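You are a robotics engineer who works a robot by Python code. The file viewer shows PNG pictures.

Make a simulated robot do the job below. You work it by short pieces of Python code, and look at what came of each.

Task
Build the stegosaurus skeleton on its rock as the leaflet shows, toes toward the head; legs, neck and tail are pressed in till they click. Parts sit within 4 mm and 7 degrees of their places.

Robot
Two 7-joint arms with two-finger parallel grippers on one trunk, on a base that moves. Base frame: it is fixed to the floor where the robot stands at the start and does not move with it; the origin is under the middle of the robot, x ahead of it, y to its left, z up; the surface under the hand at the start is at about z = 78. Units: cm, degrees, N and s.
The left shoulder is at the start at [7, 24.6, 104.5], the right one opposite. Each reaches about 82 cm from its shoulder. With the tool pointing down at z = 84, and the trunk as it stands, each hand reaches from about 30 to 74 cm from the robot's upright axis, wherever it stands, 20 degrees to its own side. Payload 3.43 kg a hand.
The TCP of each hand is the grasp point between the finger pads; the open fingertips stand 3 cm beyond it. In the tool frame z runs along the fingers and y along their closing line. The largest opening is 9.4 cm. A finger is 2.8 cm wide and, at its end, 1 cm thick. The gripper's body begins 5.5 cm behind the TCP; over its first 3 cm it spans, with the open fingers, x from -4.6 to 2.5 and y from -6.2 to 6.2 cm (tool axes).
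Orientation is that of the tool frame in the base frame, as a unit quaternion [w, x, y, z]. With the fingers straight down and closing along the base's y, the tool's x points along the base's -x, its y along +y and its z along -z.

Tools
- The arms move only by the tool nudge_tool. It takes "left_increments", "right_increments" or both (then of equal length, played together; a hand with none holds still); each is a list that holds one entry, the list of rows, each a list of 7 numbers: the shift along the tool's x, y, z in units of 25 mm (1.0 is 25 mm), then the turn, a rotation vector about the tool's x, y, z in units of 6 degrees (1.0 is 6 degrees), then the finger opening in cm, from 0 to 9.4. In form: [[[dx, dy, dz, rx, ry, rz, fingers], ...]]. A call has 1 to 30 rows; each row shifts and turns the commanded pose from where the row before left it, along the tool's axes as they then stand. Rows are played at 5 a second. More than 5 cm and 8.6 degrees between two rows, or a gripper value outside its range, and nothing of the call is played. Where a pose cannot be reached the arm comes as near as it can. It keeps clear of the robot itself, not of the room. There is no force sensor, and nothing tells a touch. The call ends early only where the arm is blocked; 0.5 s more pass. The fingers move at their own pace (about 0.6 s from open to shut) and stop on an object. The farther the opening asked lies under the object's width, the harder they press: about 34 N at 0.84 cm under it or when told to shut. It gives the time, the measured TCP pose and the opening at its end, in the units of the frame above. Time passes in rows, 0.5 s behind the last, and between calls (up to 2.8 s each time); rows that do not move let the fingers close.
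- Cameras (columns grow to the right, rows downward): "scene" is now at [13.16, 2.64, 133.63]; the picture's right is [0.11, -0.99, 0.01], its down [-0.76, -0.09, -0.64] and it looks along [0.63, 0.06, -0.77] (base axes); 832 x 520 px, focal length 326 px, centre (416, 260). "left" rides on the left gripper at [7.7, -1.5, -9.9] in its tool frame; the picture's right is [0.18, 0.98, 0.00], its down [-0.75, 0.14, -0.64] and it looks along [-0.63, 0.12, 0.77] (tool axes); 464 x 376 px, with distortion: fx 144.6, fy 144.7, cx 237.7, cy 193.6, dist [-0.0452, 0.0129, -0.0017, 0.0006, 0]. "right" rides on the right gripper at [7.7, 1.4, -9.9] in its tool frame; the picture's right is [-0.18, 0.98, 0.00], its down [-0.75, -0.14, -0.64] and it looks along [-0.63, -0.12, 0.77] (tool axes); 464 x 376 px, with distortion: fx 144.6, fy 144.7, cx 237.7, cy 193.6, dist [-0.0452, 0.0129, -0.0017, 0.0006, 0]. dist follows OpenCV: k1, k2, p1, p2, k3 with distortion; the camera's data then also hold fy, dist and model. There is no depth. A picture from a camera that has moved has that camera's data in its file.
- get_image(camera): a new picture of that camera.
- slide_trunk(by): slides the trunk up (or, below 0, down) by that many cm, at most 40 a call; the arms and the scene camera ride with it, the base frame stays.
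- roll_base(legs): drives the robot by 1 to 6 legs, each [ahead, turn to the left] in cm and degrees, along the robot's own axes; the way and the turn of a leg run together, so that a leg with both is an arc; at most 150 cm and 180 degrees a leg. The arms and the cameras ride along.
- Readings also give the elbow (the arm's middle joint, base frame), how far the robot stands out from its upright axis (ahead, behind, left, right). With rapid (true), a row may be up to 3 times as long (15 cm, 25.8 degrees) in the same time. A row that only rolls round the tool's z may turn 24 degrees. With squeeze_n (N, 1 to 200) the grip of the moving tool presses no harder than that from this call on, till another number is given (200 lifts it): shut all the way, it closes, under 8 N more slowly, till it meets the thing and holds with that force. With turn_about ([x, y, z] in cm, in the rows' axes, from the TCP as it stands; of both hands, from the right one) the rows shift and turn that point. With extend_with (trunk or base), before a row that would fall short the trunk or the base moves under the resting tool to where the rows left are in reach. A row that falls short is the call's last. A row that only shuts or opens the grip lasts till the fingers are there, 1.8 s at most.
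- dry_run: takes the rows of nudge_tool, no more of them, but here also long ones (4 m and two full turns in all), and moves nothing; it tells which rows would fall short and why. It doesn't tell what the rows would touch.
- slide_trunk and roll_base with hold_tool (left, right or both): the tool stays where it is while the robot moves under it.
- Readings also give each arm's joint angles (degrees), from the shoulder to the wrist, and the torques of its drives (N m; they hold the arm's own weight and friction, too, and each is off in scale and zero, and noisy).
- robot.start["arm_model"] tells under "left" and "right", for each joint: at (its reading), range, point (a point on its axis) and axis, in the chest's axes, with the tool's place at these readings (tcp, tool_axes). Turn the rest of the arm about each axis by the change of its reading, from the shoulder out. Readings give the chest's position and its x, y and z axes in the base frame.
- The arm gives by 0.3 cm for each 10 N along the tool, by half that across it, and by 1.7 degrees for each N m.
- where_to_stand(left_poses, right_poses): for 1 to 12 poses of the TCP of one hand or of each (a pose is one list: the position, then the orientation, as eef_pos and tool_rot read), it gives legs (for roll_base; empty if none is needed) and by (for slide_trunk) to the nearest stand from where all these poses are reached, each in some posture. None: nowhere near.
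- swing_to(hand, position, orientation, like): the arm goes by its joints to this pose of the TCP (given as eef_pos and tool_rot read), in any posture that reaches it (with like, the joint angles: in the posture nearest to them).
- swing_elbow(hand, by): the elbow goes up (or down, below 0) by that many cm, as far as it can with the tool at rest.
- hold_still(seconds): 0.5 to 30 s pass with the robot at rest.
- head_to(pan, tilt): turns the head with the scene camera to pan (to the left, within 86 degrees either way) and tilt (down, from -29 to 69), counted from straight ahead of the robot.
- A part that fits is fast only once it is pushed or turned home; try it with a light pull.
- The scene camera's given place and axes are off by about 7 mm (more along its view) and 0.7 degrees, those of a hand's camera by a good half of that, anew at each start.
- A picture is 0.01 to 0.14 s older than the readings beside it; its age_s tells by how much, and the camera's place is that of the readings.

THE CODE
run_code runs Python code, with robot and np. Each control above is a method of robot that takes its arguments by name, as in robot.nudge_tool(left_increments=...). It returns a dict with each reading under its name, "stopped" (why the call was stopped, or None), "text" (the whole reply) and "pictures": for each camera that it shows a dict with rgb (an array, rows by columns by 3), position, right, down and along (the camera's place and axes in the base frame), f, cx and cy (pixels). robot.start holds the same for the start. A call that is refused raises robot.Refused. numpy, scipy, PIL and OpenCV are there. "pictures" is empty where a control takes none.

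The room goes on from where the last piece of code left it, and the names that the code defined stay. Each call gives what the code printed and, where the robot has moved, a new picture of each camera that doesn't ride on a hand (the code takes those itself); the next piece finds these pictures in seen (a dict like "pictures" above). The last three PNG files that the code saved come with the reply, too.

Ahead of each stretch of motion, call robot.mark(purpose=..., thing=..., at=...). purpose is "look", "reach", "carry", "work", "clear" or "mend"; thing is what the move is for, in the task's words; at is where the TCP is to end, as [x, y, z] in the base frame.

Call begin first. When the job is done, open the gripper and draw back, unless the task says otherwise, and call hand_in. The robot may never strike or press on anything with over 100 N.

Request:
begin()

```text
The code runs in /workdir/runs/start0.
time_s: 0.0
left_eef_pos: [51.46, 18.95, 115.04]
left_tool_rot: [0.0, 0.002, 1.0, -0.001]
left_grip_width: 9.39
left_joint angles: [161.1, 3.2, 16.7, 72.4, 26.7, -110.1, 50.4]
left_joint torques: [12.91, 1.16, 1.1, -7.42, 0.02, -0.05, 0.01]
left_elbow: [19.23, 25.53, 131.08]
right_eef_pos: [51.36, -27.22, 113.3]
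right_tool_rot: [-0.001, 0.0, 1.0, 0.0]
right_grip_width: 9.41
right_joint angles: [164.0, 5.1, -1.2, 78.2, 28.5, -103.5, 30.1]
right_joint torques: [15.15, -0.78, -0.11, -6.27, 0.03, 0.06, -0.1]
right_elbow: [17.52, -27.32, 131.3]
trunk travel left (down, up): [-62.5, 21.5]
robot x, y, heading: [-0.12, -0.15, -0.0]
stands out: [57.5, 27.2, 33.3, 33.4]
chest position: [0.01, 1.39, 104.61]
chest axes: [[1.0, 0.0, -0.0001], [0.0, 0.9999, -0.013], [0.0001, 0.013, 0.9999]]
head pan, tilt: [6.4, 50.3]
at 0 s; pictures: scene
```

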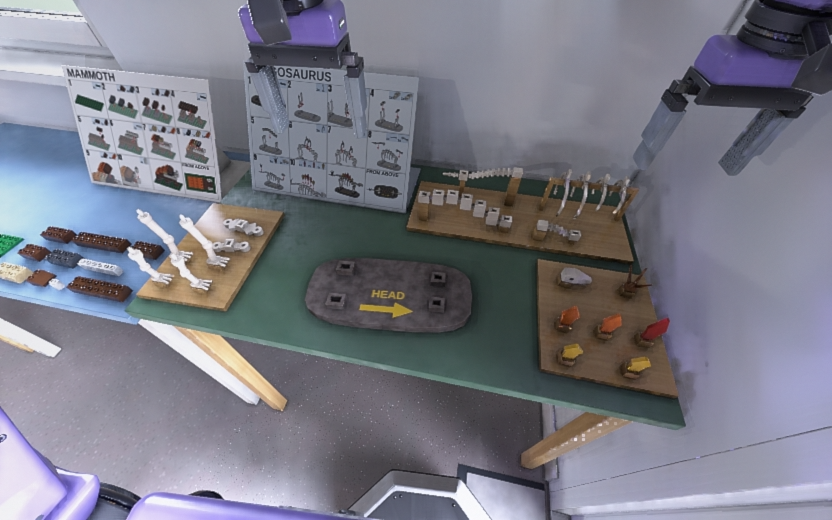

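```python
from PIL import Image
import cv2, json
print(robot.start.keys())
for k,v in robot.start.items():
    if k not in('pictures',): print(k, v if k!='text' else '')
P={}
for c in ['scene','left','right']:
    r=robot.get_image(camera=c)
    p=r['pictures'][c]; P[c]=p
    print(c,{k:v for k,v in p.items() if k!='rgb'})
    im=Image.fromarray(p['rgb']); im=im.resize((im.width*2,im.height*2),Image.LANCZOS); im.save(c+'0.png')
```

```text
dict_keys(['stopped', 'text', 'time_s', 'left_eef_pos', 'left_tool_rot', 'left_grip_width', 'left_joint angles', 'left_joint torques', 'left_elbow', 'right_eef_pos', 'right_tool_rot', 'right_grip_width', 'right_joint angles', 'right_joint torques', 'right_elbow', 'trunk travel left (down, up)', 'robot x, y, heading', 'stands out', 'chest position', 'chest axes', 'head pan, tilt', 'pictures', 'arm_model'])
stopped None
text 
time_s 0.0
left_eef_pos [51.46, 18.95, 115.04]
left_tool_rot [0.0, 0.002, 1.0, -0.001]
left_grip_width 9.39
left_joint angles [161.1, 3.2, 16.7, 72.4, 26.7, -110.1, 50.4]
left_joint torques [12.91, 1.16, 1.1, -7.42, 0.02, -0.05, 0.01]
left_elbow [19.23, 25.53, 131.08]
right_eef_pos [51.36, -27.22, 113.3]
right_tool_rot [-0.001, 0.0, 1.0, 0.0]
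right_grip_width 9.41
right_joint angles [164.0, 5.1, -1.2, 78.2, 28.5, -103.5, 30.1]
right_joint torques [15.15, -0.78, -0.11, -6.27, 0.03, 0.06, -0.1]
right_elbow [17.52, -27.32, 131.3]
trunk travel left (down, up) [-62.5, 21.5]
robot x, y, heading [-0.12, -0.15, -0.0]
stands out [57.5, 27.2, 33.3, 33.4]
chest position [0.01, 1.39, 104.61]
chest axes [[1.0, 0.0, -0.0001], [0.0, 0.9999, -0.013], [0.0001, 0.013, 0.9999]]
head pan, tilt [6.4, 50.3]
arm_model {'left': {'at': [161.12, 3.19, 16.65, 72.36, 26.73, -110.12, 50.35], 'range': [[-66.0, 170.0], [-23.0, 147.0], [-147.0, 147.0], [2.0, 144.0], [-164.0, 164.0], [-164.0, 164.0], [-172.0, 172.0]], 'point': [[6.99, 16.35, 0.08], [6.99, 23.27, 0.17], [9.79, 23.65, 8.38], [19.04, 23.69, 26.66], [29.48, 21.33, 29.62], [51.47, 15.51, 29.67], [51.47, 15.64, 24.17]], 'axis': [[0.0, -0.9999, -0.013], [-0.9463, -0.0042, 0.3234], [-0.3229, -0.0434, -0.9454], [0.2539, 0.9584, -0.1307], [-0.9667, 0.2559, -0.002], [-0.6677, -0.5638, 0.4861], [-0.0005, -0.0245, 0.9997]], 'slides': [False, False, False, False, False, False, False], 'tcp': [51.48, 15.97, 10.67], 'tool_axes': [[-1.0, 0.0011, -0.0005], [0.0011, 0.9997, 0.0245], [0.0005, 0.0245, -0.9997]]}, 'right': {'at': [164.02, 5.13, -1.24, 78.2, 28.48, -103.53, 30.09], 'range': [[-66.0, 170.0], [-23.0, 147.0], [-147.0, 147.0], [2.0, 144.0], [-164.0, 164.0], [-164.0, 164.0], [-172.0, 172.0]], 'point': [[6.99, -19.06, -0.38], [6.99, -25.98, -0.47], [9.37, -26.86, 7.84], [17.77, -28.98, 26.39], [28.65, -29.68, 28.53], [51.31, -30.55, 26.8], [51.31, -30.41, 21.3]], 'axis': [[0.0, -0.9999, -0.013], [0.9614, 0.0036, -0.2752], [0.2741, -0.1019, 0.9563], [0.0454, 0.9946, 0.093], [0.9964, -0.0383, -0.0758], [0.4342, -0.7366, -0.5186], [-0.0001, 0.0248, -0.9997]], 'slides': [False, False, False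, False, False, False, False], 'tcp': [51.31, -30.08, 7.81], 'tool_axes': [[-1.0, -0.0001, 0.0001], [-0.0001, 0.9997, 0.0248], [-0.0001, 0.0248, -0.9997]]}}
scene {'position': array([ 13.16,   2.64, 133.63]), 'right': array([ 0.1112, -0.9937,  0.0129]), 'down': array([-0.7647, -0.0938, -0.6375]), 'along': array([ 0.6347,  0.061 , -0.7703]), 'f': 325.6, 'cx': 416.0, 'cy': 260.0, 'age_s': 0.102}
left {'position': array([ 43.91,  17.64, 125.06]), 'right': array([-0.1833,  0.983 , -0.0013]), 'down': array([0.7541, 0.1414, 0.6413]), 'along': array([ 0.6306,  0.1167, -0.7673]), 'f': 144.6, 'cx': 237.7, 'cy': 193.6, 'fy': 144.7, 'dist': array([-0.0452,  0.0129, -0.0017,  0.0006,  0.    ]), 'model': 'radial', 'age_s': 0.115}
right {'position': array([ 43.63, -25.69, 123.19]), 'right': array([ 1.830e-01,  9.831e-01, -7.000e-04]), 'down': array([ 0.7541, -0.1399,  0.6416]), 'along': array([ 0.6307, -0.1179, -0.767 ]), 'f': 144.6, 'cx': 237.7, 'cy': 193.6, 'fy': 144.7, 'dist': array([-0.0452,  0.0129, -0.0017,  0.0006,  0.    ]), 'model': 'radial', 'age_s': 0.092}
at 0 s; pictures: scene0.png, left0.png, right0.png
```

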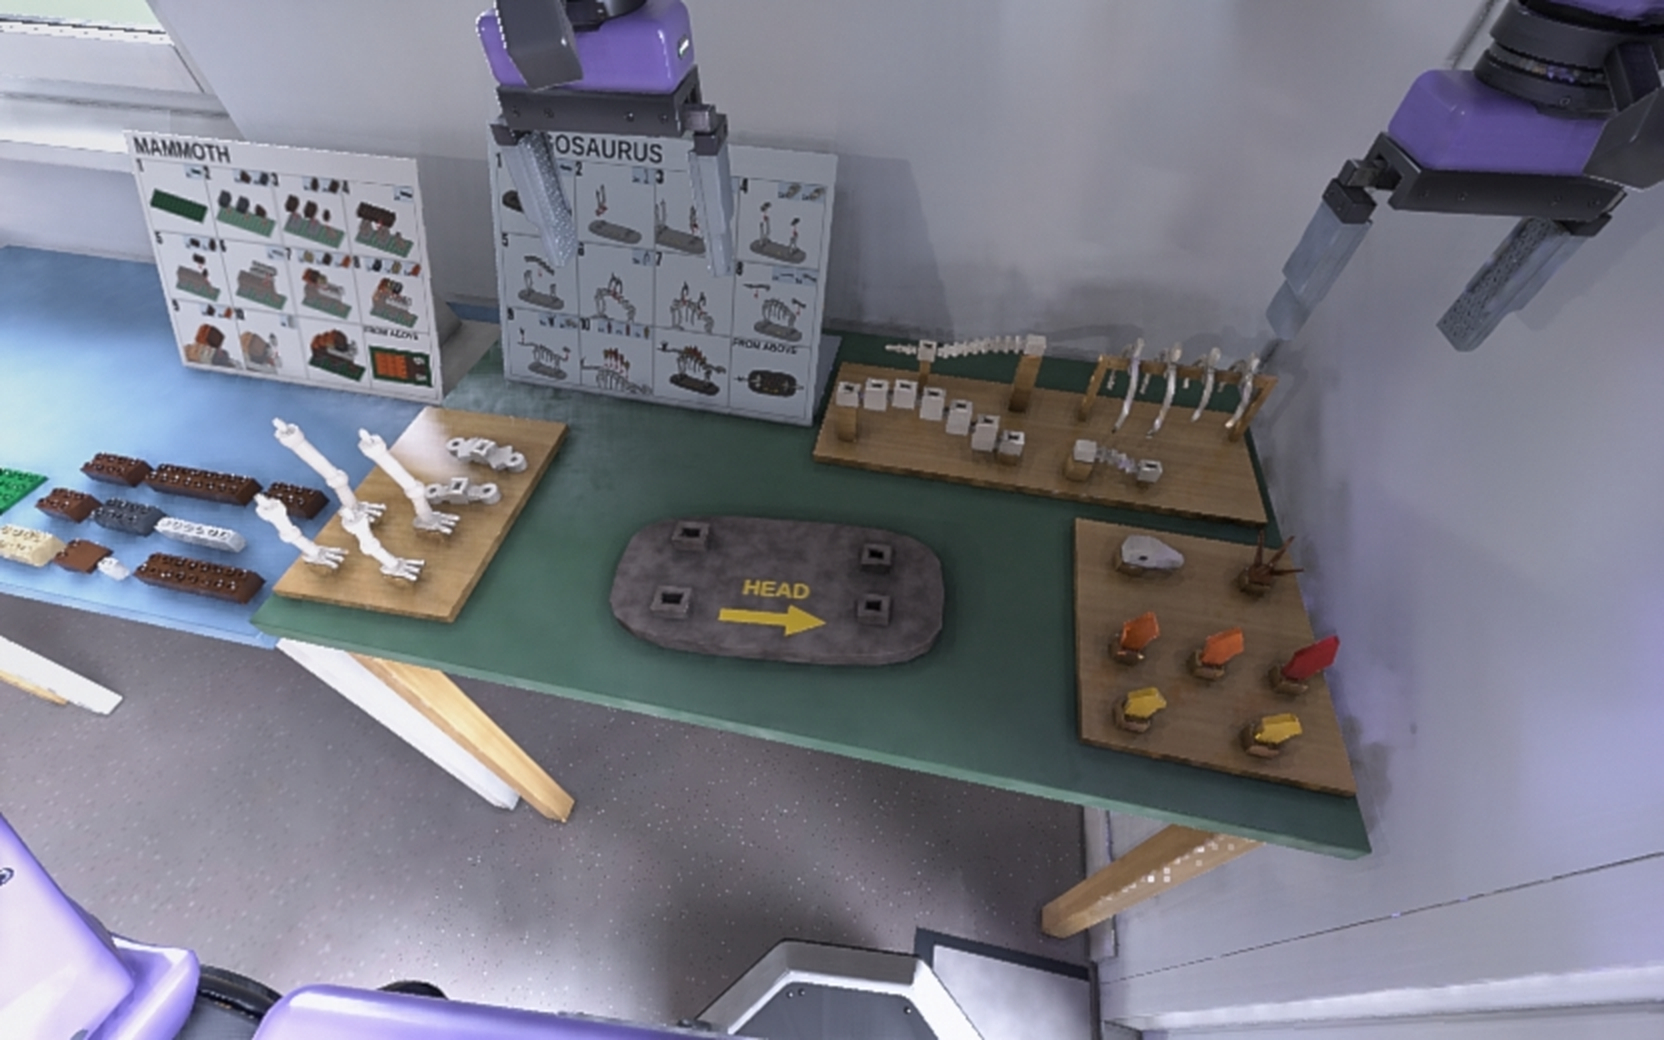

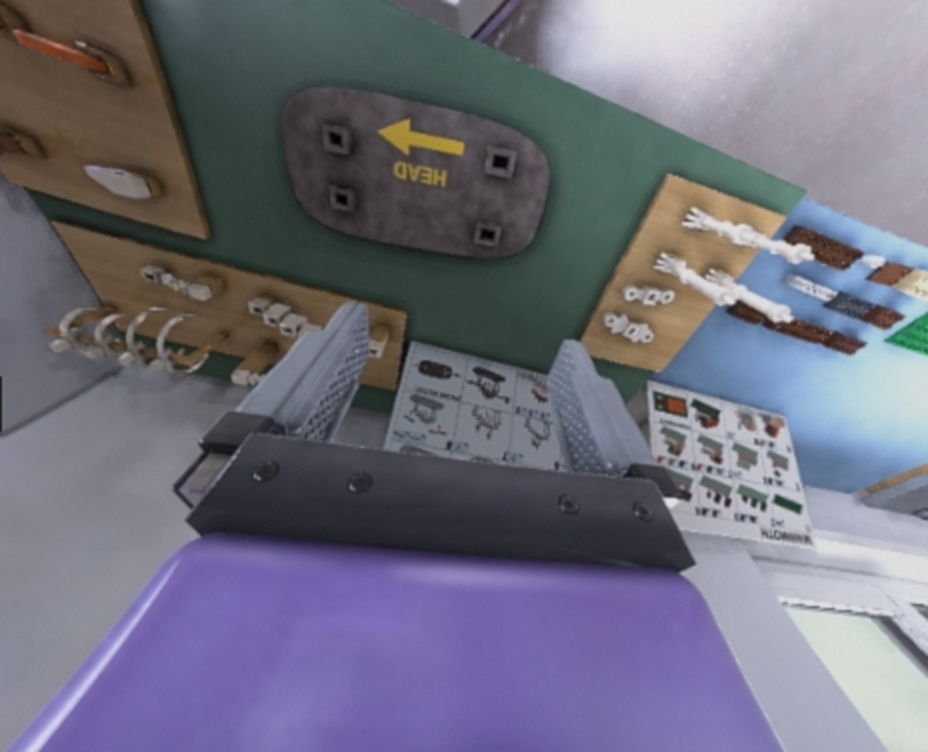

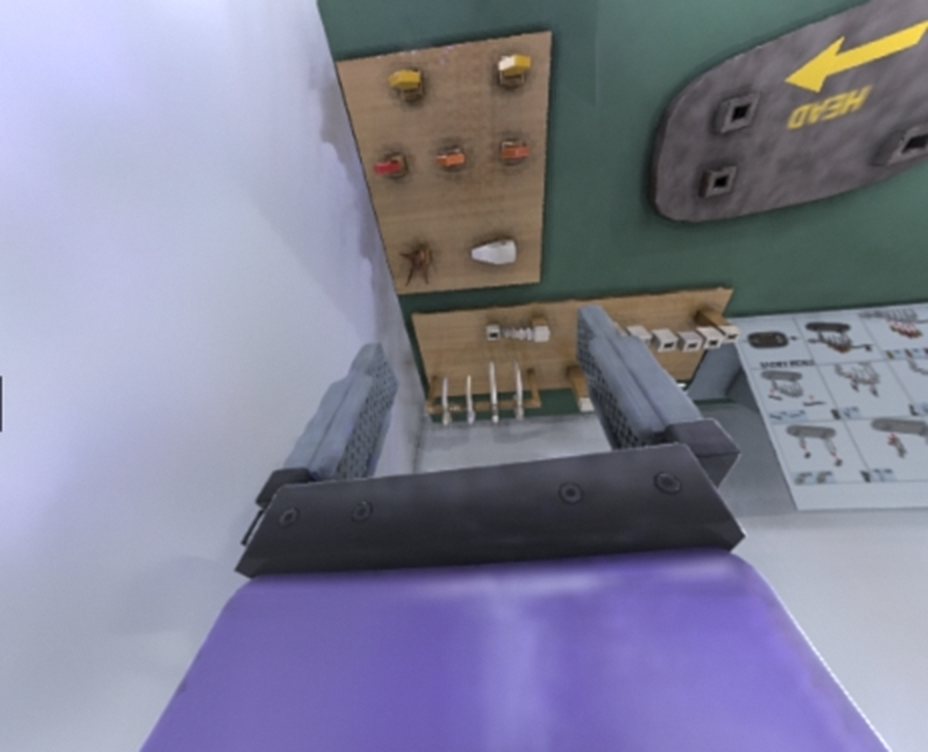

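```python
def grab(c,n=6):
    acc=None
    for i in range(n):
        p=robot.get_image(camera=c)['pictures'][c]
        a=p['rgb'].astype(float); acc=a if acc is None else acc+a
    p=dict(p); p['rgb']=np.clip(acc/n+0.5,0,255).astype(np.uint8); return p
def crop(p,x0,y0,x1,y1,s,name,grid=0,rot=False,gain=1.0):
    a=p['rgb'] if isinstance(p,dict) else p
    a=a[y0:y1,x0:x1]
    if gain!=1.0: a=np.clip(a.astype(float)*gain,0,255).astype(np.uint8)
    b=cv2.resize(a,None,fx=s,fy=s,interpolation=cv2.INTER_CUBIC)
    if grid:
        b=b.copy()
        for x in range((x0//grid+1)*grid,x1,grid):
            X=int((x-x0+0.5)*s); cv2.line(b,(X,0),(X,8),(255,255,0),1); cv2.putText(b,str(x),(X-12,20),cv2.FONT_HERSHEY_SIMPLEX,0.4,(255,255,0),1)
        for y in range((y0//grid+1)*grid,y1,grid):
            Y=int((y-y0+0.5)*s); cv2.line(b,(0,Y),(8,Y),(255,255,0),1); cv2.putText(b,str(y),(10,Y+4),cv2.FONT_HERSHEY_SIMPLEX,0.4,(255,255,0),1)
    if rot: b=b[::-1,::-1]
    Image.fromarray(np.ascontiguousarray(b)).save(name)
S0=grab('scene',10); L0=grab('left',10); R0=grab('right',10)
crop(S0,240,55,425,220,7,'a.png')
crop(S0,400,155,660,275,6,'b.png',grid=20)
crop(S0,110,190,300,320,7,'c.png',grid=20)
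```

```text
at 0 s; pictures: a.png, b.png, c.png
```

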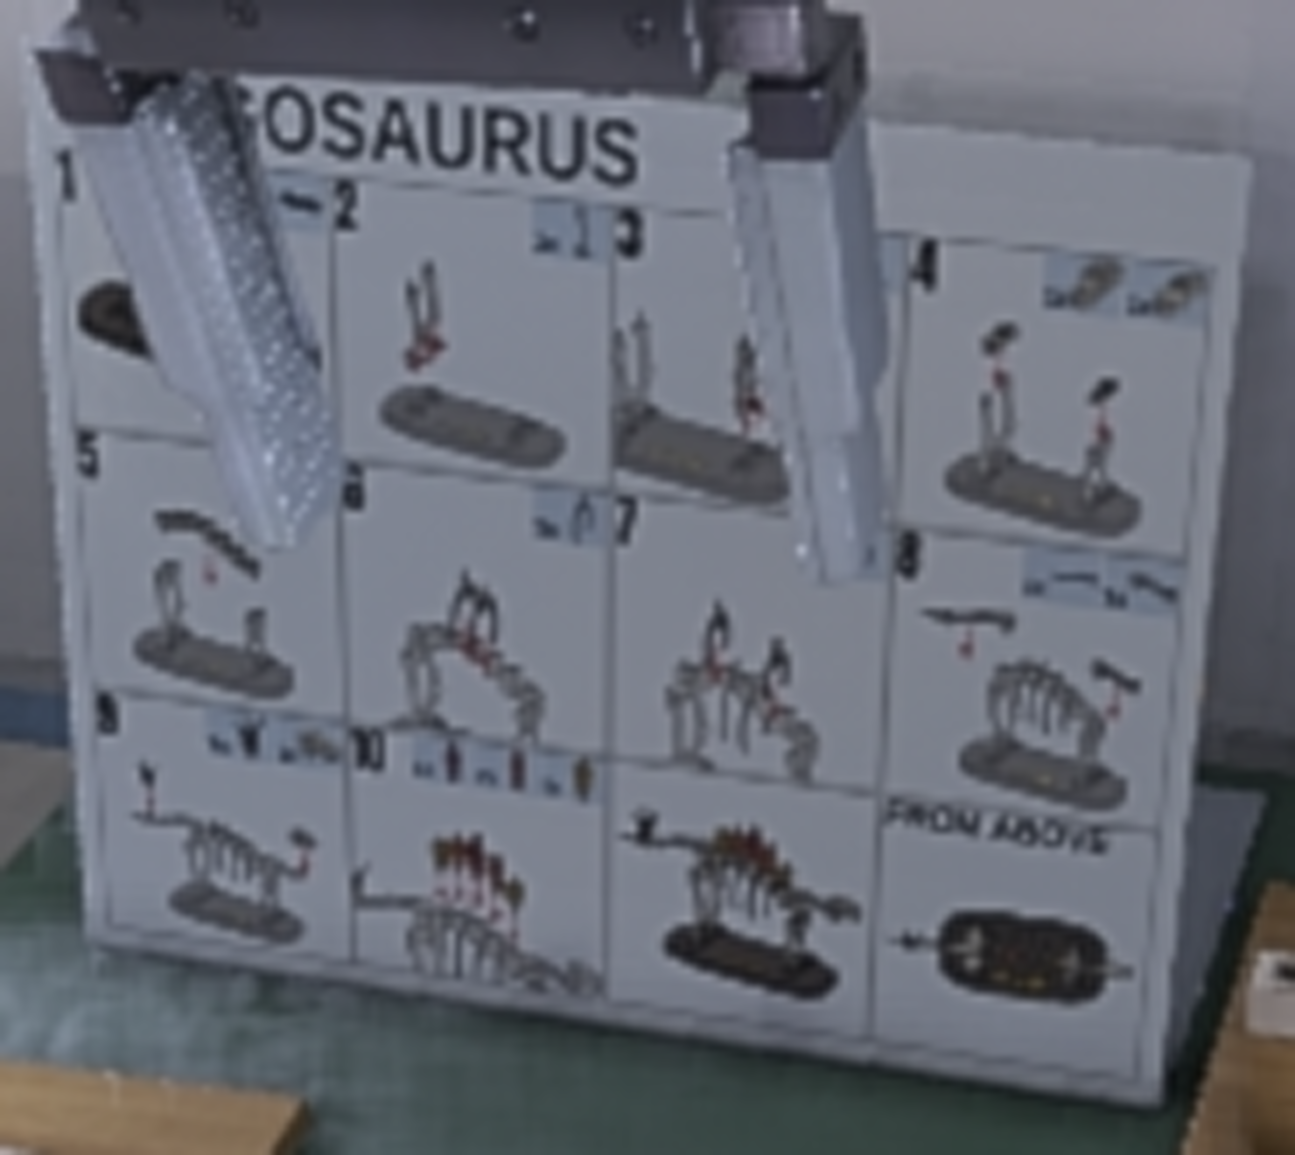

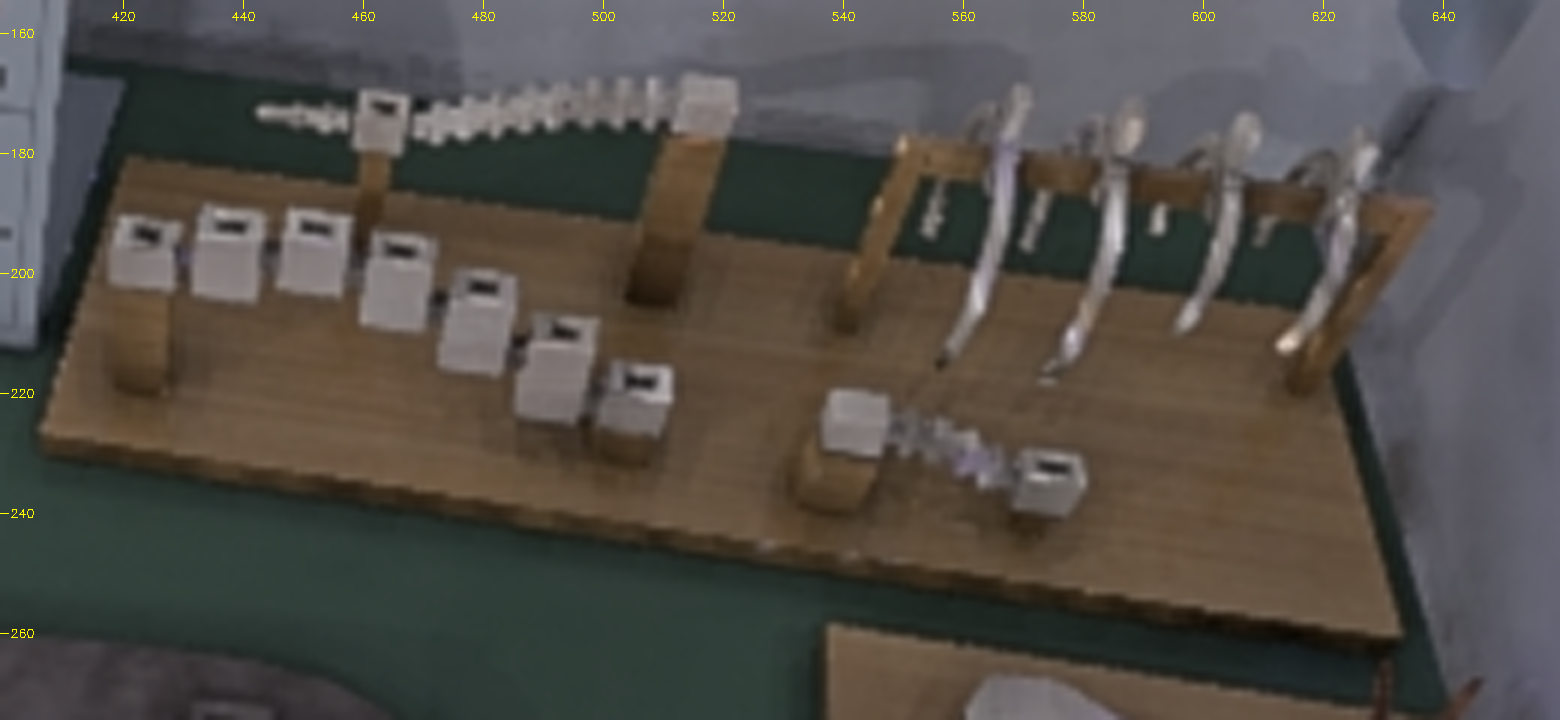

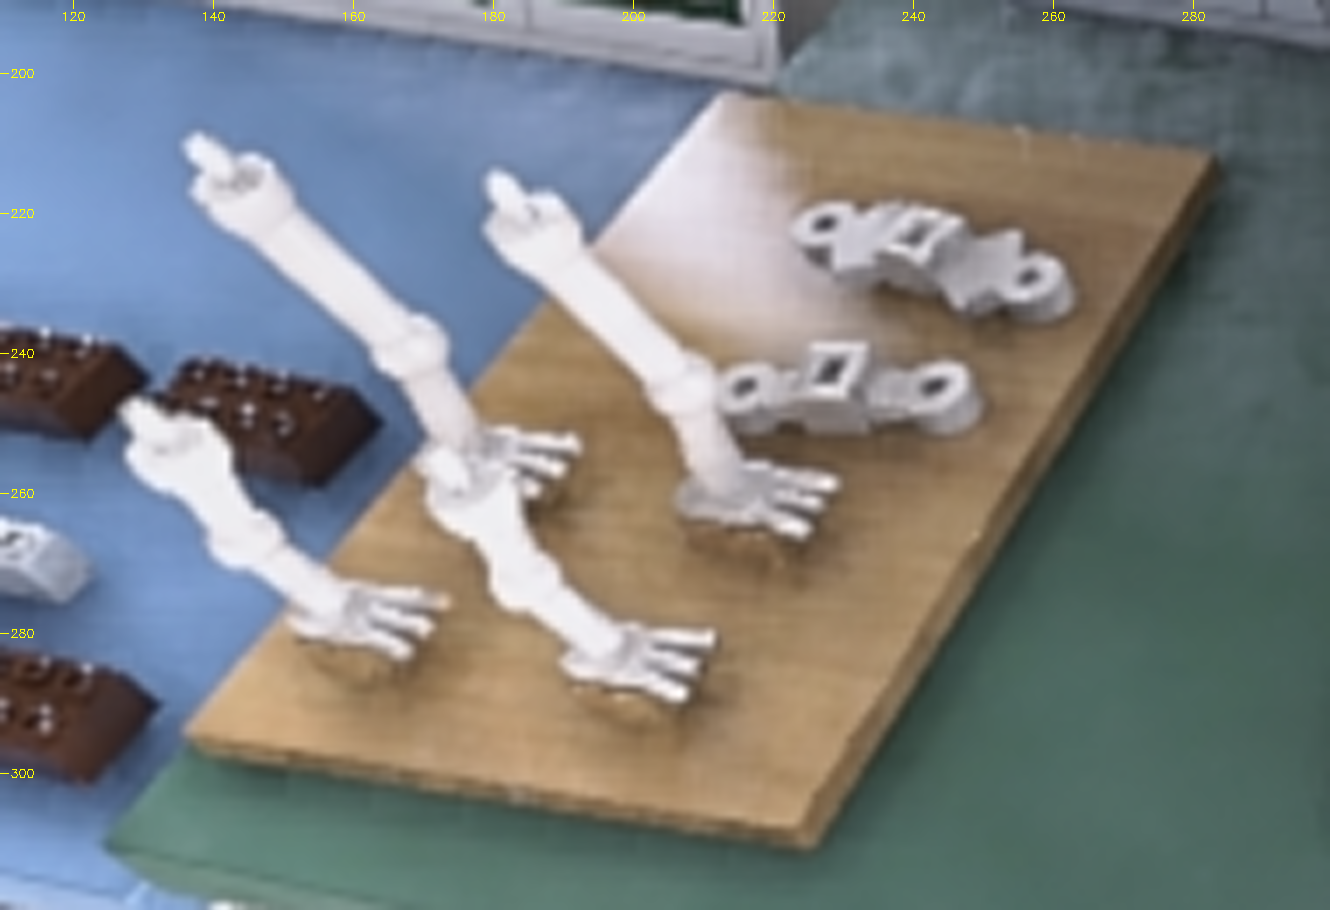

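```python
crop(S0,520,250,700,410,7,'a.png',grid=20,gain=1.3)
crop(S0,295,245,485,345,7,'b.png',grid=20,gain=1.5)
crop(R0,160,5,400,230,6,'c.png',grid=20,gain=1.2)
def ray(p,u,v):
    if 'dist' in p:
        K=np.array([[p['f'],0,p['cx']],[0,p['fy'],p['cy']],[0,0,1]])
        xy=cv2.undistortPointsIter(np.array([[[u,v]]],float),K,np.array(p['dist']),None,None,(3,100,1e-9))[0,0]
    else:
        xy=[(u-p['cx'])/p['f'],(v-p['cy'])/p['f']]
    d=xy[0]*np.array(p['right'])+xy[1]*np.array(p['down'])+np.array(p['along'])
    return np.array(p['position']),d/np.linalg.norm(d)
def onz(p,u,v,z):
    o,d=ray(p,u,v); return o+d*(z-o[2])/d[2]
def proj(p,X):
    X=np.atleast_2d(np.array(X,float))-p['position']
    c=np.stack([X@p['right'],X@p['down'],X@p['along']],1)
    x=c[:,0]/c[:,2]; y=c[:,1]/c[:,2]
    if 'dist' in p:
        k1,k2,p1,p2,k3=p['dist']; r2=x*x+y*y; rad=1+k1*r2+k2*r2**2+k3*r2**3
        xd=x*rad+2*p1*x*y+p2*(r2+2*x*x); yd=y*rad+p1*(r2+2*y*y)+2*p2*x*y
        return np.stack([p['f']*xd+p['cx'],p['fy']*yd+p['cy']],1)
    return np.stack([p['f']*x+p['cx'],p['f']*y+p['cy']],1)
def tri(obs):
    A=np.zeros((3,3));b=np.zeros(3)
    for p,u,v in obs:
        o,d=ray(p,u,v); M=np.eye(3)-np.outer(d,d); A+=M;b+=M@o
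    X=np.linalg.solve(A,b)
    return X,[np.round(proj(p,X)[0]-[u,v],1).tolist() for p,u,v in obs]
np.set_printoptions(precision=2,suppress=True,linewidth=150)
print('sock', tri([(S0,345,267),(L0,243.5,117)]), tri([(S0,335.5,300),(L0,250.5,80.5)]))
print(tri([(S0,438,277),(L0,170.5,99),(R0,359.5,90.5)]), tri([(S0,436.5,304),(L0,167.5,69),(R0,369.5,56)]))
for n,(u,v) in dict(lbl=(252,190),lbr=(406,211),tbl=(126,313),tbr=(685,428),lt=(138,295),lt2=(226,310),lt3=(283,212),rt=(538,260),rt2=(540,370),rt3=(678,397),bt=(407,227),bt2=(633,261),bt3=(421,181)).items(): print(n,onz(S0,u,v,78))
```

```text
sock (array([52.53, 20.86, 81.51]), [[0.2, -0.1], [0.2, -0.1]]) (array([44.38, 20.69, 81.76]), [[-0.5, 0.1], [-0.3, 0.1]])
(array([51.43,  1.87, 82.63]), [[0.3, 0.0], [0.2, -0.3], [0.1, 0.4]]) (array([45.48,  1.76, 82.54]), [[0.2, -0.8], [0.4, -0.8], [-0.5, 0.3]])
lbl [77.78 53.22 78.  ]
lbr [74.69 11.35 78.  ]
tbl [38.99 61.11 78.  ]
tbr [ 30.13 -38.67  78.  ]
lt [43.11 61.51 78.  ]
lt2 [41.9  42.44 78.  ]
lt3 [70.46 41.88 78.  ]
rt [ 62.31 -19.99  78.  ]
rt2 [ 36.91 -17.16  78.  ]
rt3 [ 34.93 -39.46  78.  ]
bt [69.03 10.36 78.  ]
bt2 [ 64.62 -41.18  78.  ]
bt3 [87.46  8.83 78.  ]
at 0 s; pictures: a.png, b.png, c.png
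```

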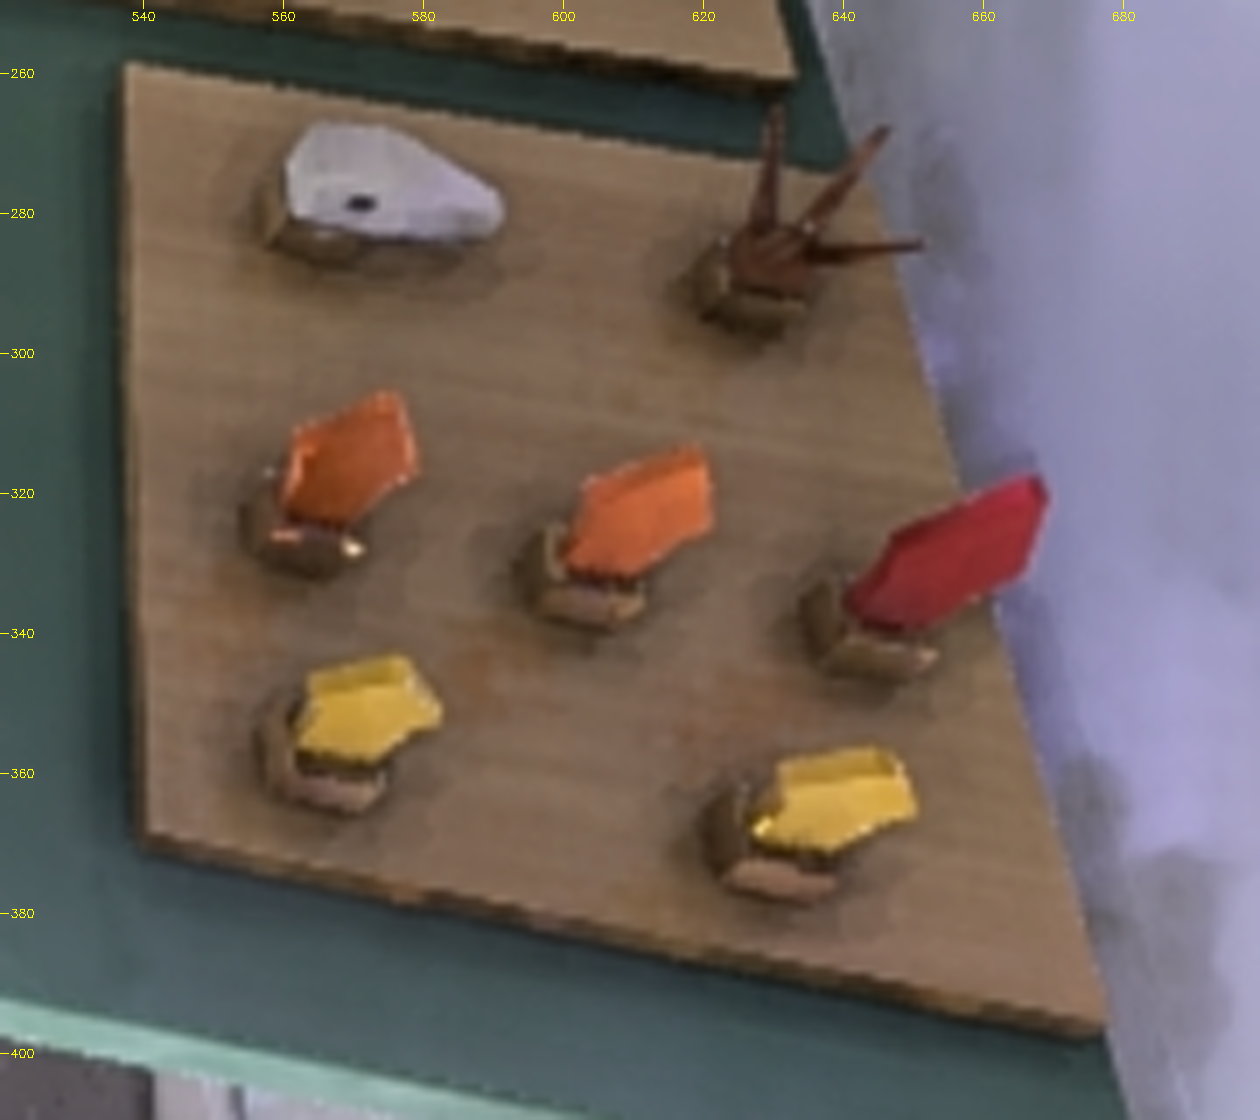

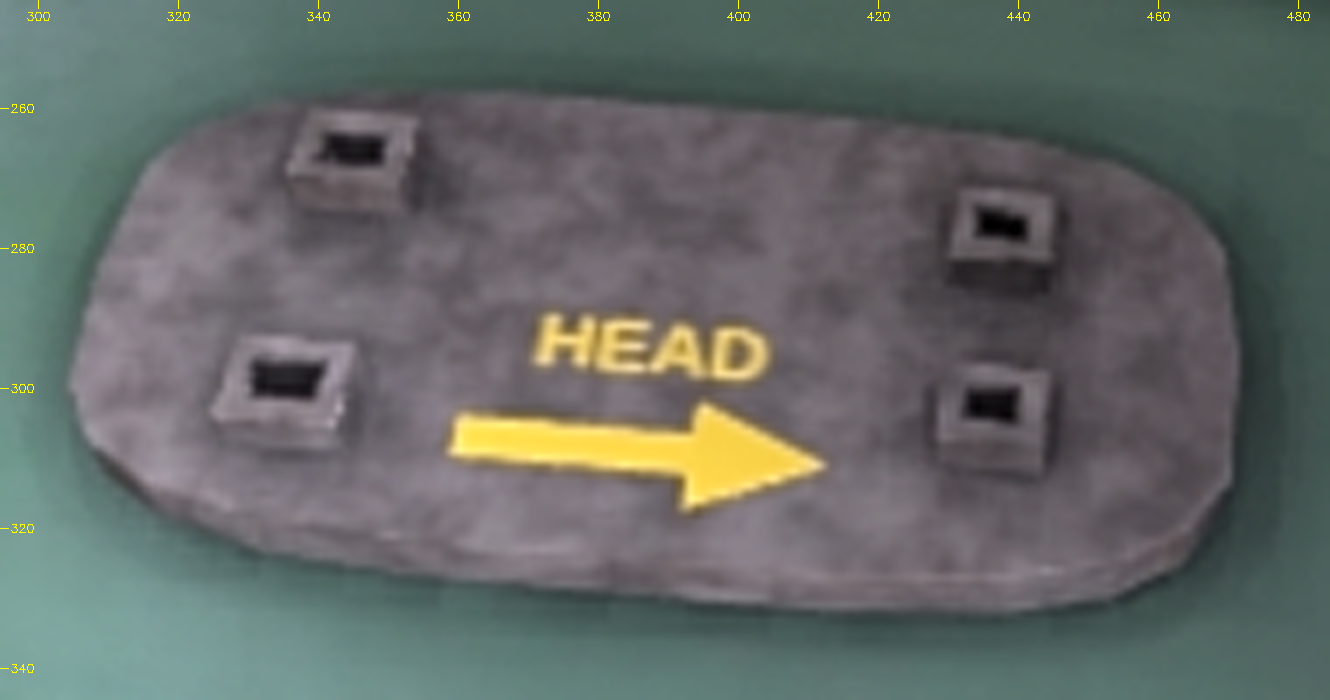

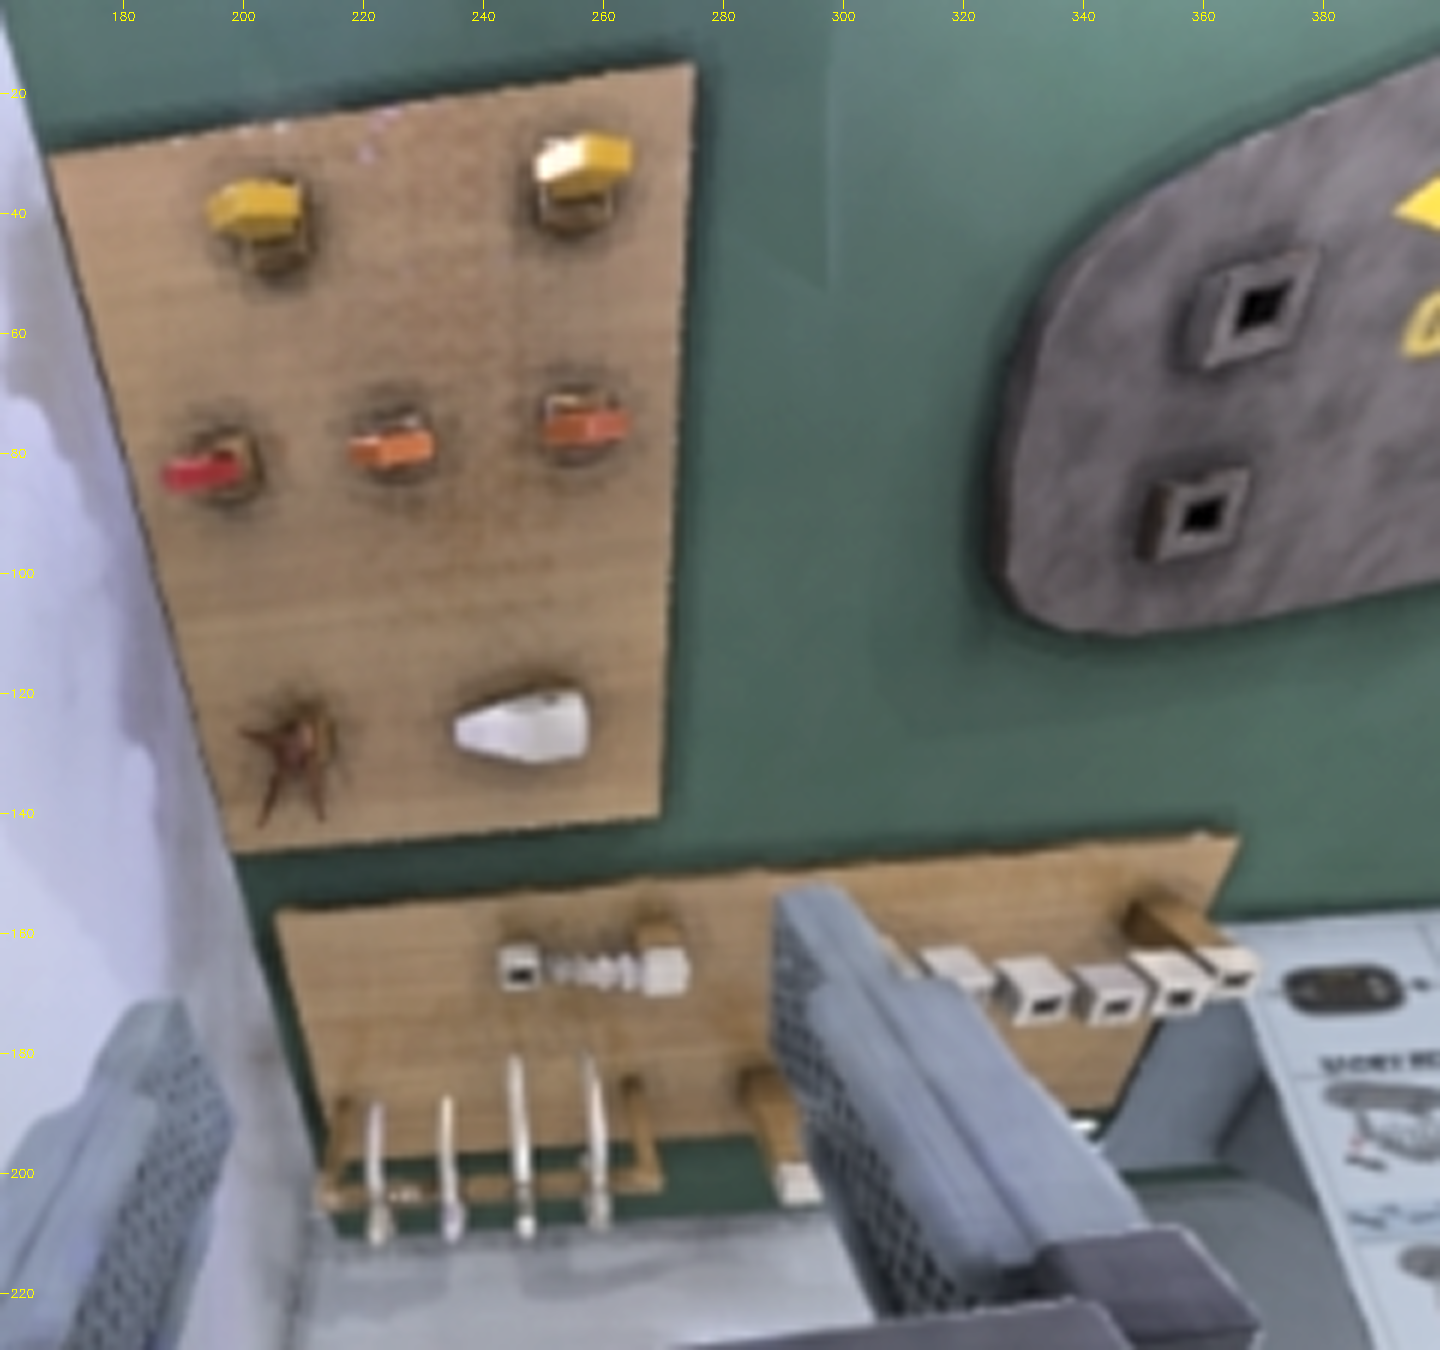

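```python
crop(L0,280,75,420,195,9,'a.png',grid=10)
crop(L0,10,100,220,210,7,'b.png',grid=10,gain=1.3)
crop(L0,185,160,300,240,10,'c.png',rot=True,gain=1.4)
import inspect
print([m for m in dir(robot) if not m.startswith('_')])
```

```text
['Refused', 'start']
at 0 s; pictures: a.png, b.png, c.png
```

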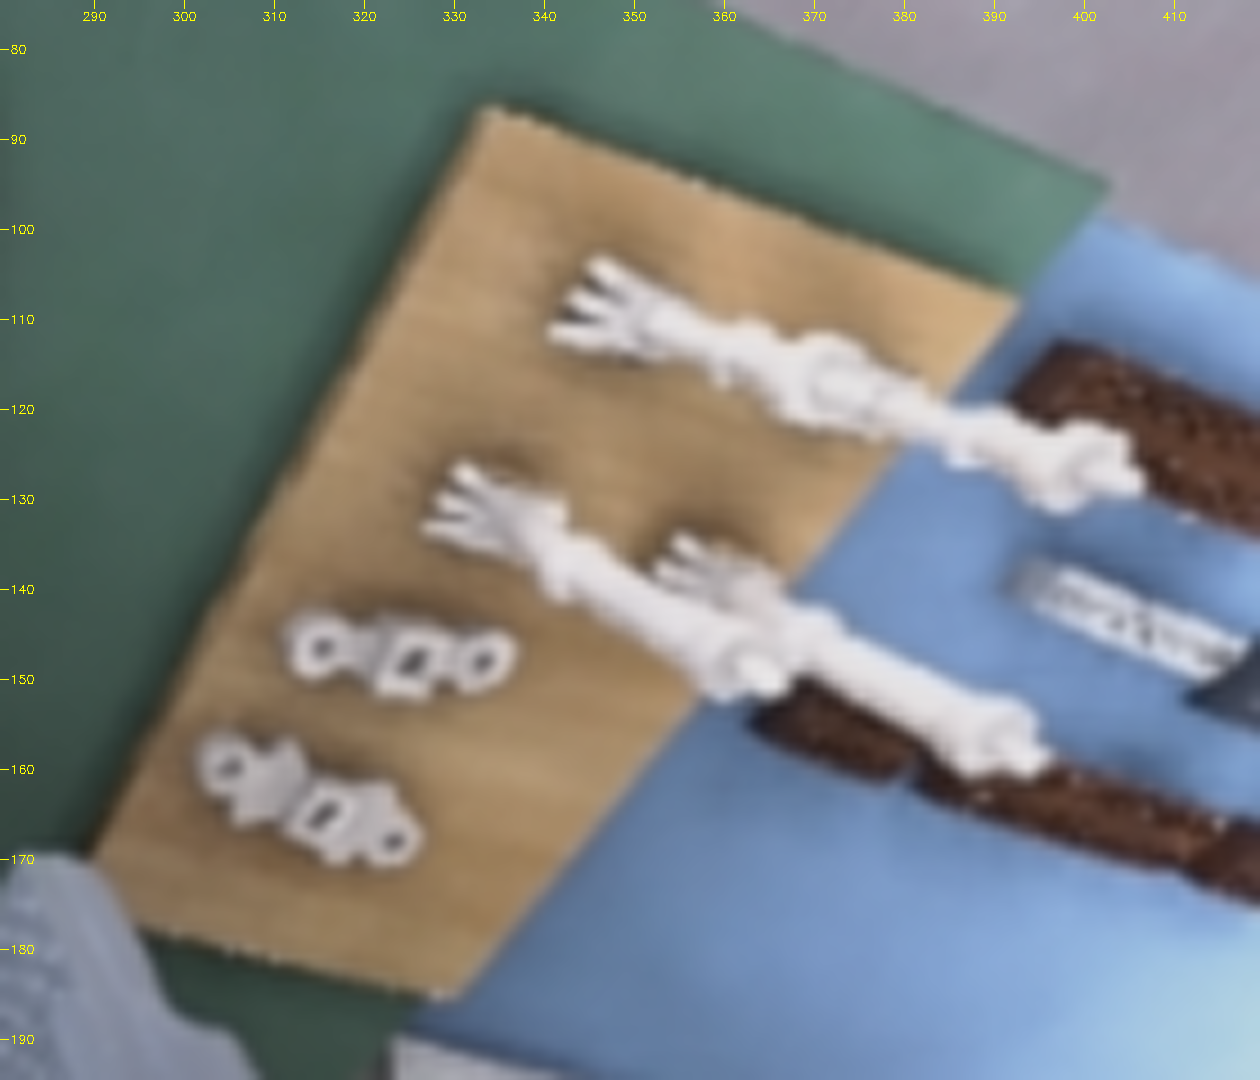

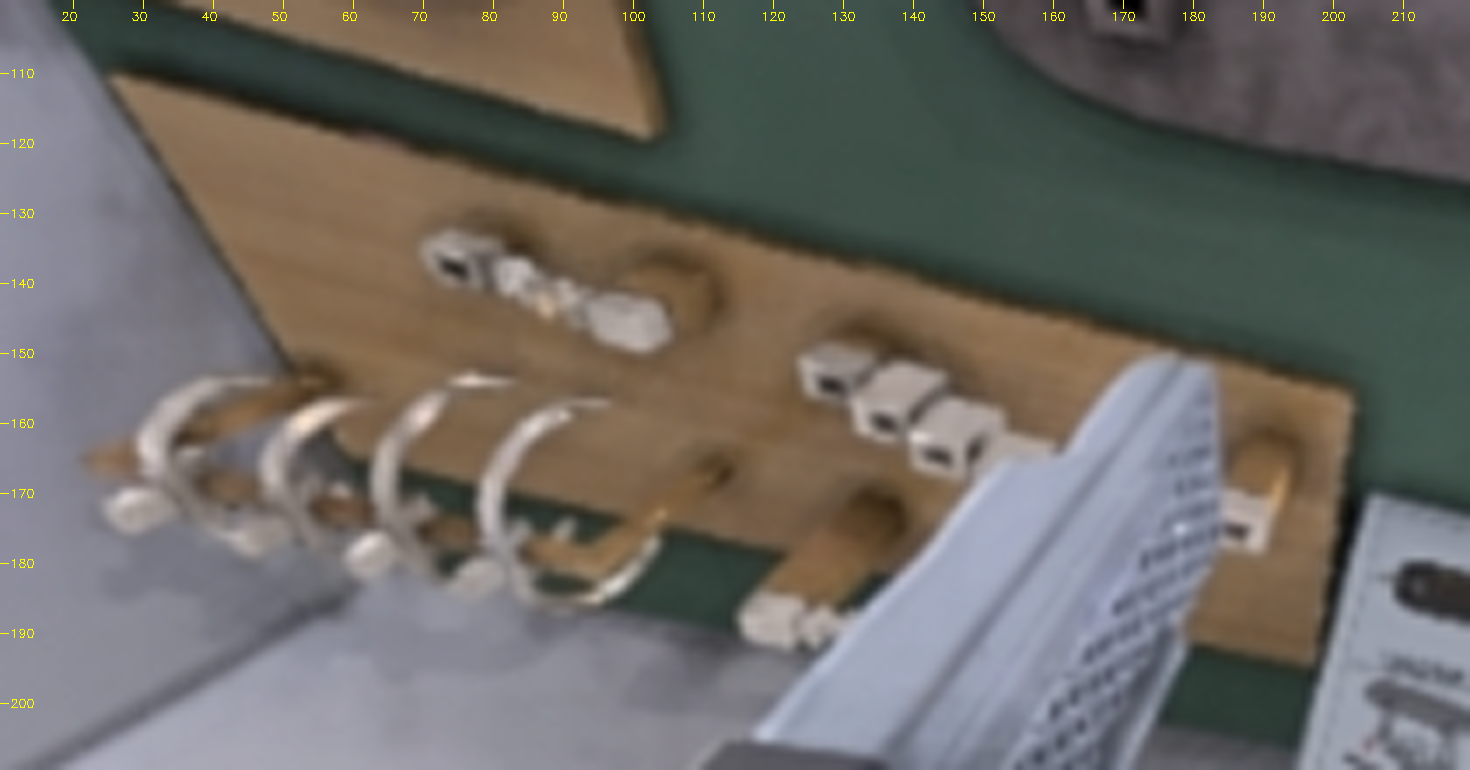

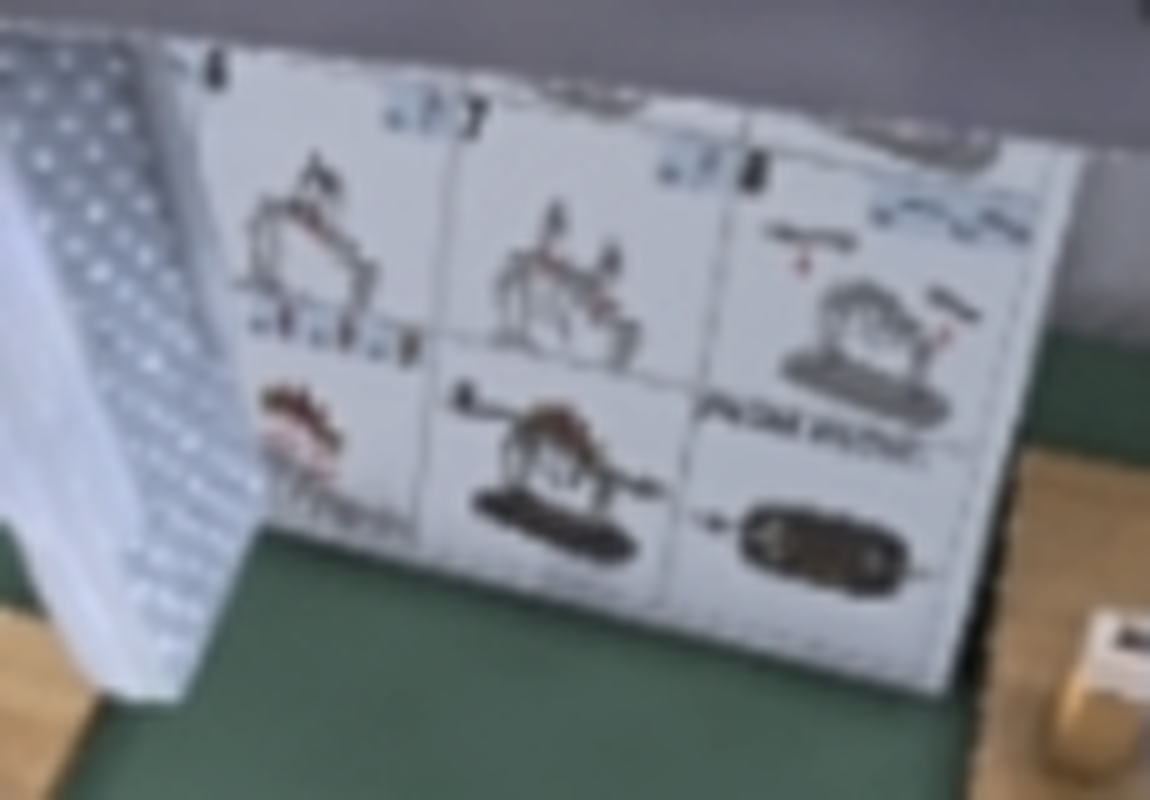

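```python
def U(x0,y0,s): return lambda X,Y:(x0+X/s-0.5,y0+Y/s-0.5)
sL=U(110,190,7); lL=U(280,75,9); sB=U(400,155,6); lB=U(10,100,7); rR=U(160,5,6); sR=U(520,250,7)
T={
'hindA_top':[(S0,*sL(500,183)),(L0,*lL(772,680))],
'hindB_top':[(S0,*sL(198,143)),(L0,*lL(1033,760))],
'frontB_top':[(S0,*sL(134,408)),(L0,*lL(1128,482))],
'hindA_toe':[(S0,*sL(828,508)),(L0,*lL(440,500))],
'frontA_toe':[(S0,*sL(698,665)),(L0,*lL(568,298))],
'pelv_c':[(S0,*sL(916,233)),(L0,*lL(324,815))],
'pelv_r':[(S0,*sL(1030,275)),(L0,*lL(230,768))],
'pelv_l':[(S0,*sL(826,223)),(L0,*lL(396,840))],
'sh_c':[(S0,*sL(833,368)),(L0,*lL(416,662))],
'sh_r':[(S0,*sL(933,386)),(L0,*lL(322,648))],
'sh_l':[(S0,*sL(745,386)),(L0,*lL(484,661))],
'sp1':[(S0,*sB(146,235)),(L0,*lB(1236,528)),(R0,*rR(1237,977))],
'sp2':[(S0,*sB(232,226)),(R0,*rR(1180,997))],
'sp3':[(S0,*sB(316,228)),(R0,*rR(1118,1005))],
'sp4':[(S0,*sB(400,249)),(R0,*rR(1045,1003))],
'sp5':[(S0,*sB(483,287)),(L0,*lB(935,454))],
'sp6':[(S0,*sB(565,332)),(L0,*lB(884,422))],
'sp7':[(S0,*sB(641,381)),(L0,*lB(831,382))],
'neck_sock':[(S0,*sB(1053,466)),(L0,*lB(453,266)),(R0,*rR(520,973))],
'neck_root':[(S0,*sB(857,402)),(L0,*lB(622,328)),(R0,*rR(668,975))],
'tail_root':[(S0,*sB(710,88)),(L0,*lB(765,624)),(R0,*rR(800,1188))],
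'rib1':[(S0,*sB(1020,95)),(L0,*lB(470,580)),(R0,*rR(599,1220))],
'rib2':[(S0,*sB(1130,108)),(L0,*lB(362,558)),(R0,*rR(526,1228))],
'rib3':[(S0,*sB(1246,122)),(L0,*lB(245,538)),(R0,*rR(452,1232))],
'rib4':[(S0,*sB(1364,140)),(L0,*lB(125,512)),(R0,*rR(378,1236))],
'skull':[(S0,*sR(497,205)),(R0,*rR(458,730))],
'red':[(S0,*sR(1040,487)),(R0,*rR(178,475))],
'or1':[(S0,*sR(392,402)),(R0,*rR(585,425))],
'or2':[(S0,*sR(700,457)),(R0,*rR(383,450))],
'ye1':[(S0,*sR(402,668)),(R0,*rR(585,157))],
'ye2':[(S0,*sR(885,760)),(R0,*rR(240,203))],
'rtray_fl':[(S0,*sR(143,830)),(R0,*rR(694,64))],
'rtray_bl':[(S0,*sR(125,62)),(R0,*rR(661,815)),(L0,*lB(650,137))],
'rtray_fr':[(S0,*sR(1108,1025)),(R0,*rR(48,158))],
'btray_fr':[(S0,*sB(1402,635)),(R0,*rR(277,913)),(L0,*lB(108,74))],
'btray_fl':[(S0,*sB(40,430)),(R0,*rR(1240,838)),(L0,*lB(1355,398))],
'ltray_fr':[(S0,*sL(808,826)),(L0,*lL(488,106))],
'ltray_fl':[(S0,*sL(185,733)),(L0,*lL(1019,295))],
'ltray_br':[(S0,*sL(1215,153)),(L0,*lL(85,905))],
'ltray_bl':[(S0,*sL(722,93)),(L0,*lL(455,998))],
}
X0={}
for k,o in T.items():
    X0[k],e=tri(o); print(k,X0[k],e)
```

```text
hindA_top [51.5  48.91 93.43] [[-1.5, -0.6], [-1.2, -0.3]]
hindB_top [52.05 57.57 93.42] [[-2.0, -1.0], [-1.6, -0.5]]
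frontB_top [45.85 57.37 90.04] [[-2.4, -1.0], [-2.0, -0.4]]
hindA_toe [51.33 45.83 80.92] [[-1.7, -0.3], [-1.2, -0.1]]
frontA_toe [45.24 46.24 81.31] [[-1.1, -0.2], [-0.8, -0.0]]
pelv_c [62.63 48.18 81.02] [[-0.6, -0.1], [-0.4, -0.1]]
pelv_r [61.73 44.06 80.46] [[-0.3, -0.0], [-0.2, -0.0]]
pelv_l [63.37 51.99 80.35] [[-0.8, -0.2], [-0.5, -0.1]]
sh_c [56.35 47.91 81.34] [[-1.3, -0.3], [-0.9, -0.1]]
sh_r [56.83 45.18 80.29] [[-0.5, -0.1], [-0.3, -0.0]]
sh_l [56.1  51.05 80.36] [[-1.1, -0.3], [-0.7, -0.1]]
sp1 [70.1   6.55 87.69] [[0.6, 0.0], [0.4, -0.3], [0.2, 0.4]]
sp2 [70.18  3.55 88.32] [[0.0, 0.1], [0.0, 0.1]]
sp3 [69.92  0.5  88.67] [[0.1, 0.4], [0.2, 0.2]]
sp4 [69.63 -2.62 88.18] [[0.2, 0.7], [0.4, 0.5]]
sp5 [68.43 -5.64 88.07] [[0.4, -0.5], [0.4, -0.3]]
sp6 [68.65 -8.89 86.02] [[0.1, -0.2], [0.1, -0.1]]
sp7 [ 68.15 -11.93  84.36] [[-0.0, 0.0], [-0.0, 0.0]]
neck_sock [ 66.19 -27.    83.48] [[1.3, 1.1], [0.3, 0.5], [0.8, 0.2]]
neck_root [ 66.92 -19.66  84.95] [[1.1, 1.5], [0.1, 0.4], [0.9, 0.5]]
tail_root [ 77.69 -14.08  90.27] [[1.3, 1.5], [0.4, 0.6], [0.8, 0.4]]
rib1 [ 76.33 -24.7   91.8 ] [[1.6, 1.8], [0.2, 1.2], [1.0, -0.1]]
rib2 [ 75.88 -28.44  91.97] [[1.7, 1.5], [0.1, 1.4], [1.0, -0.4]]
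rib3 [ 75.41 -32.25  92.11] [[1.6, 1.3], [0.1, 1.1], [0.9, -0.2]]
rib4 [ 75.   -36.14  92.04] [[1.2, 1.2], [-0.2, 1.2], [0.7, -0.4]]
skull [ 54.27 -27.92  82.71] [[1.4, 1.2], [1.0, 0.8]]
red [ 43.25 -35.14  88.21] [[1.4, 0.6], [1.0, 0.5]]
or1 [ 44.61 -21.7   86.72] [[1.9, 1.6], [1.5, 1.3]]
or2 [ 43.94 -28.49  86.91] [[1.5, 0.9], [1.1, 0.8]]
ye1 [ 38.31 -21.03  85.58] [[1.5, 1.1], [1.2, 1.1]]
ye2 [ 37.34 -31.36  85.59] [[2.3, 1.1], [1.7, 1.2]]
rtray_fl [ 36.16 -16.67  80.06] [[1.5, 1.3], [1.1, 1.3]]
rtray_bl [ 60.37 -19.05  80.52] [[0.9, 0.7], [0.6, 0.2], [0.3, 0.3]]
rtray_fr [ 34.16 -38.27  80.05] [[2.5, 1.1], [1.8, 1.1]]
btray_fr [ 62.02 -39.25  80.6 ] [[0.7, 1.4], [0.8, 0.6], [-0.7, 0.1]]
btray_fl [66.78 10.19 80.42] [[0.2, 0.2], [0.2, 0.4], [0.1, -0.2]]
ltray_fr [41.46 41.9  79.79] [[-1.4, -0.1], [-1.1, 0.1]]
ltray_fl [42.5  60.97 79.54] [[-2.4, -0.7], [-1.9, -0.2]]
ltray_br [69.01 41.22 79.61] [[-1.7, -0.1], [-1.1, -0.0]]
ltray_bl [70.87 60.39 78.73] [[-0.7, -0.3], [-0.5, -0.1]]
at 0 s; pictures: none, as the robot has not moved
```

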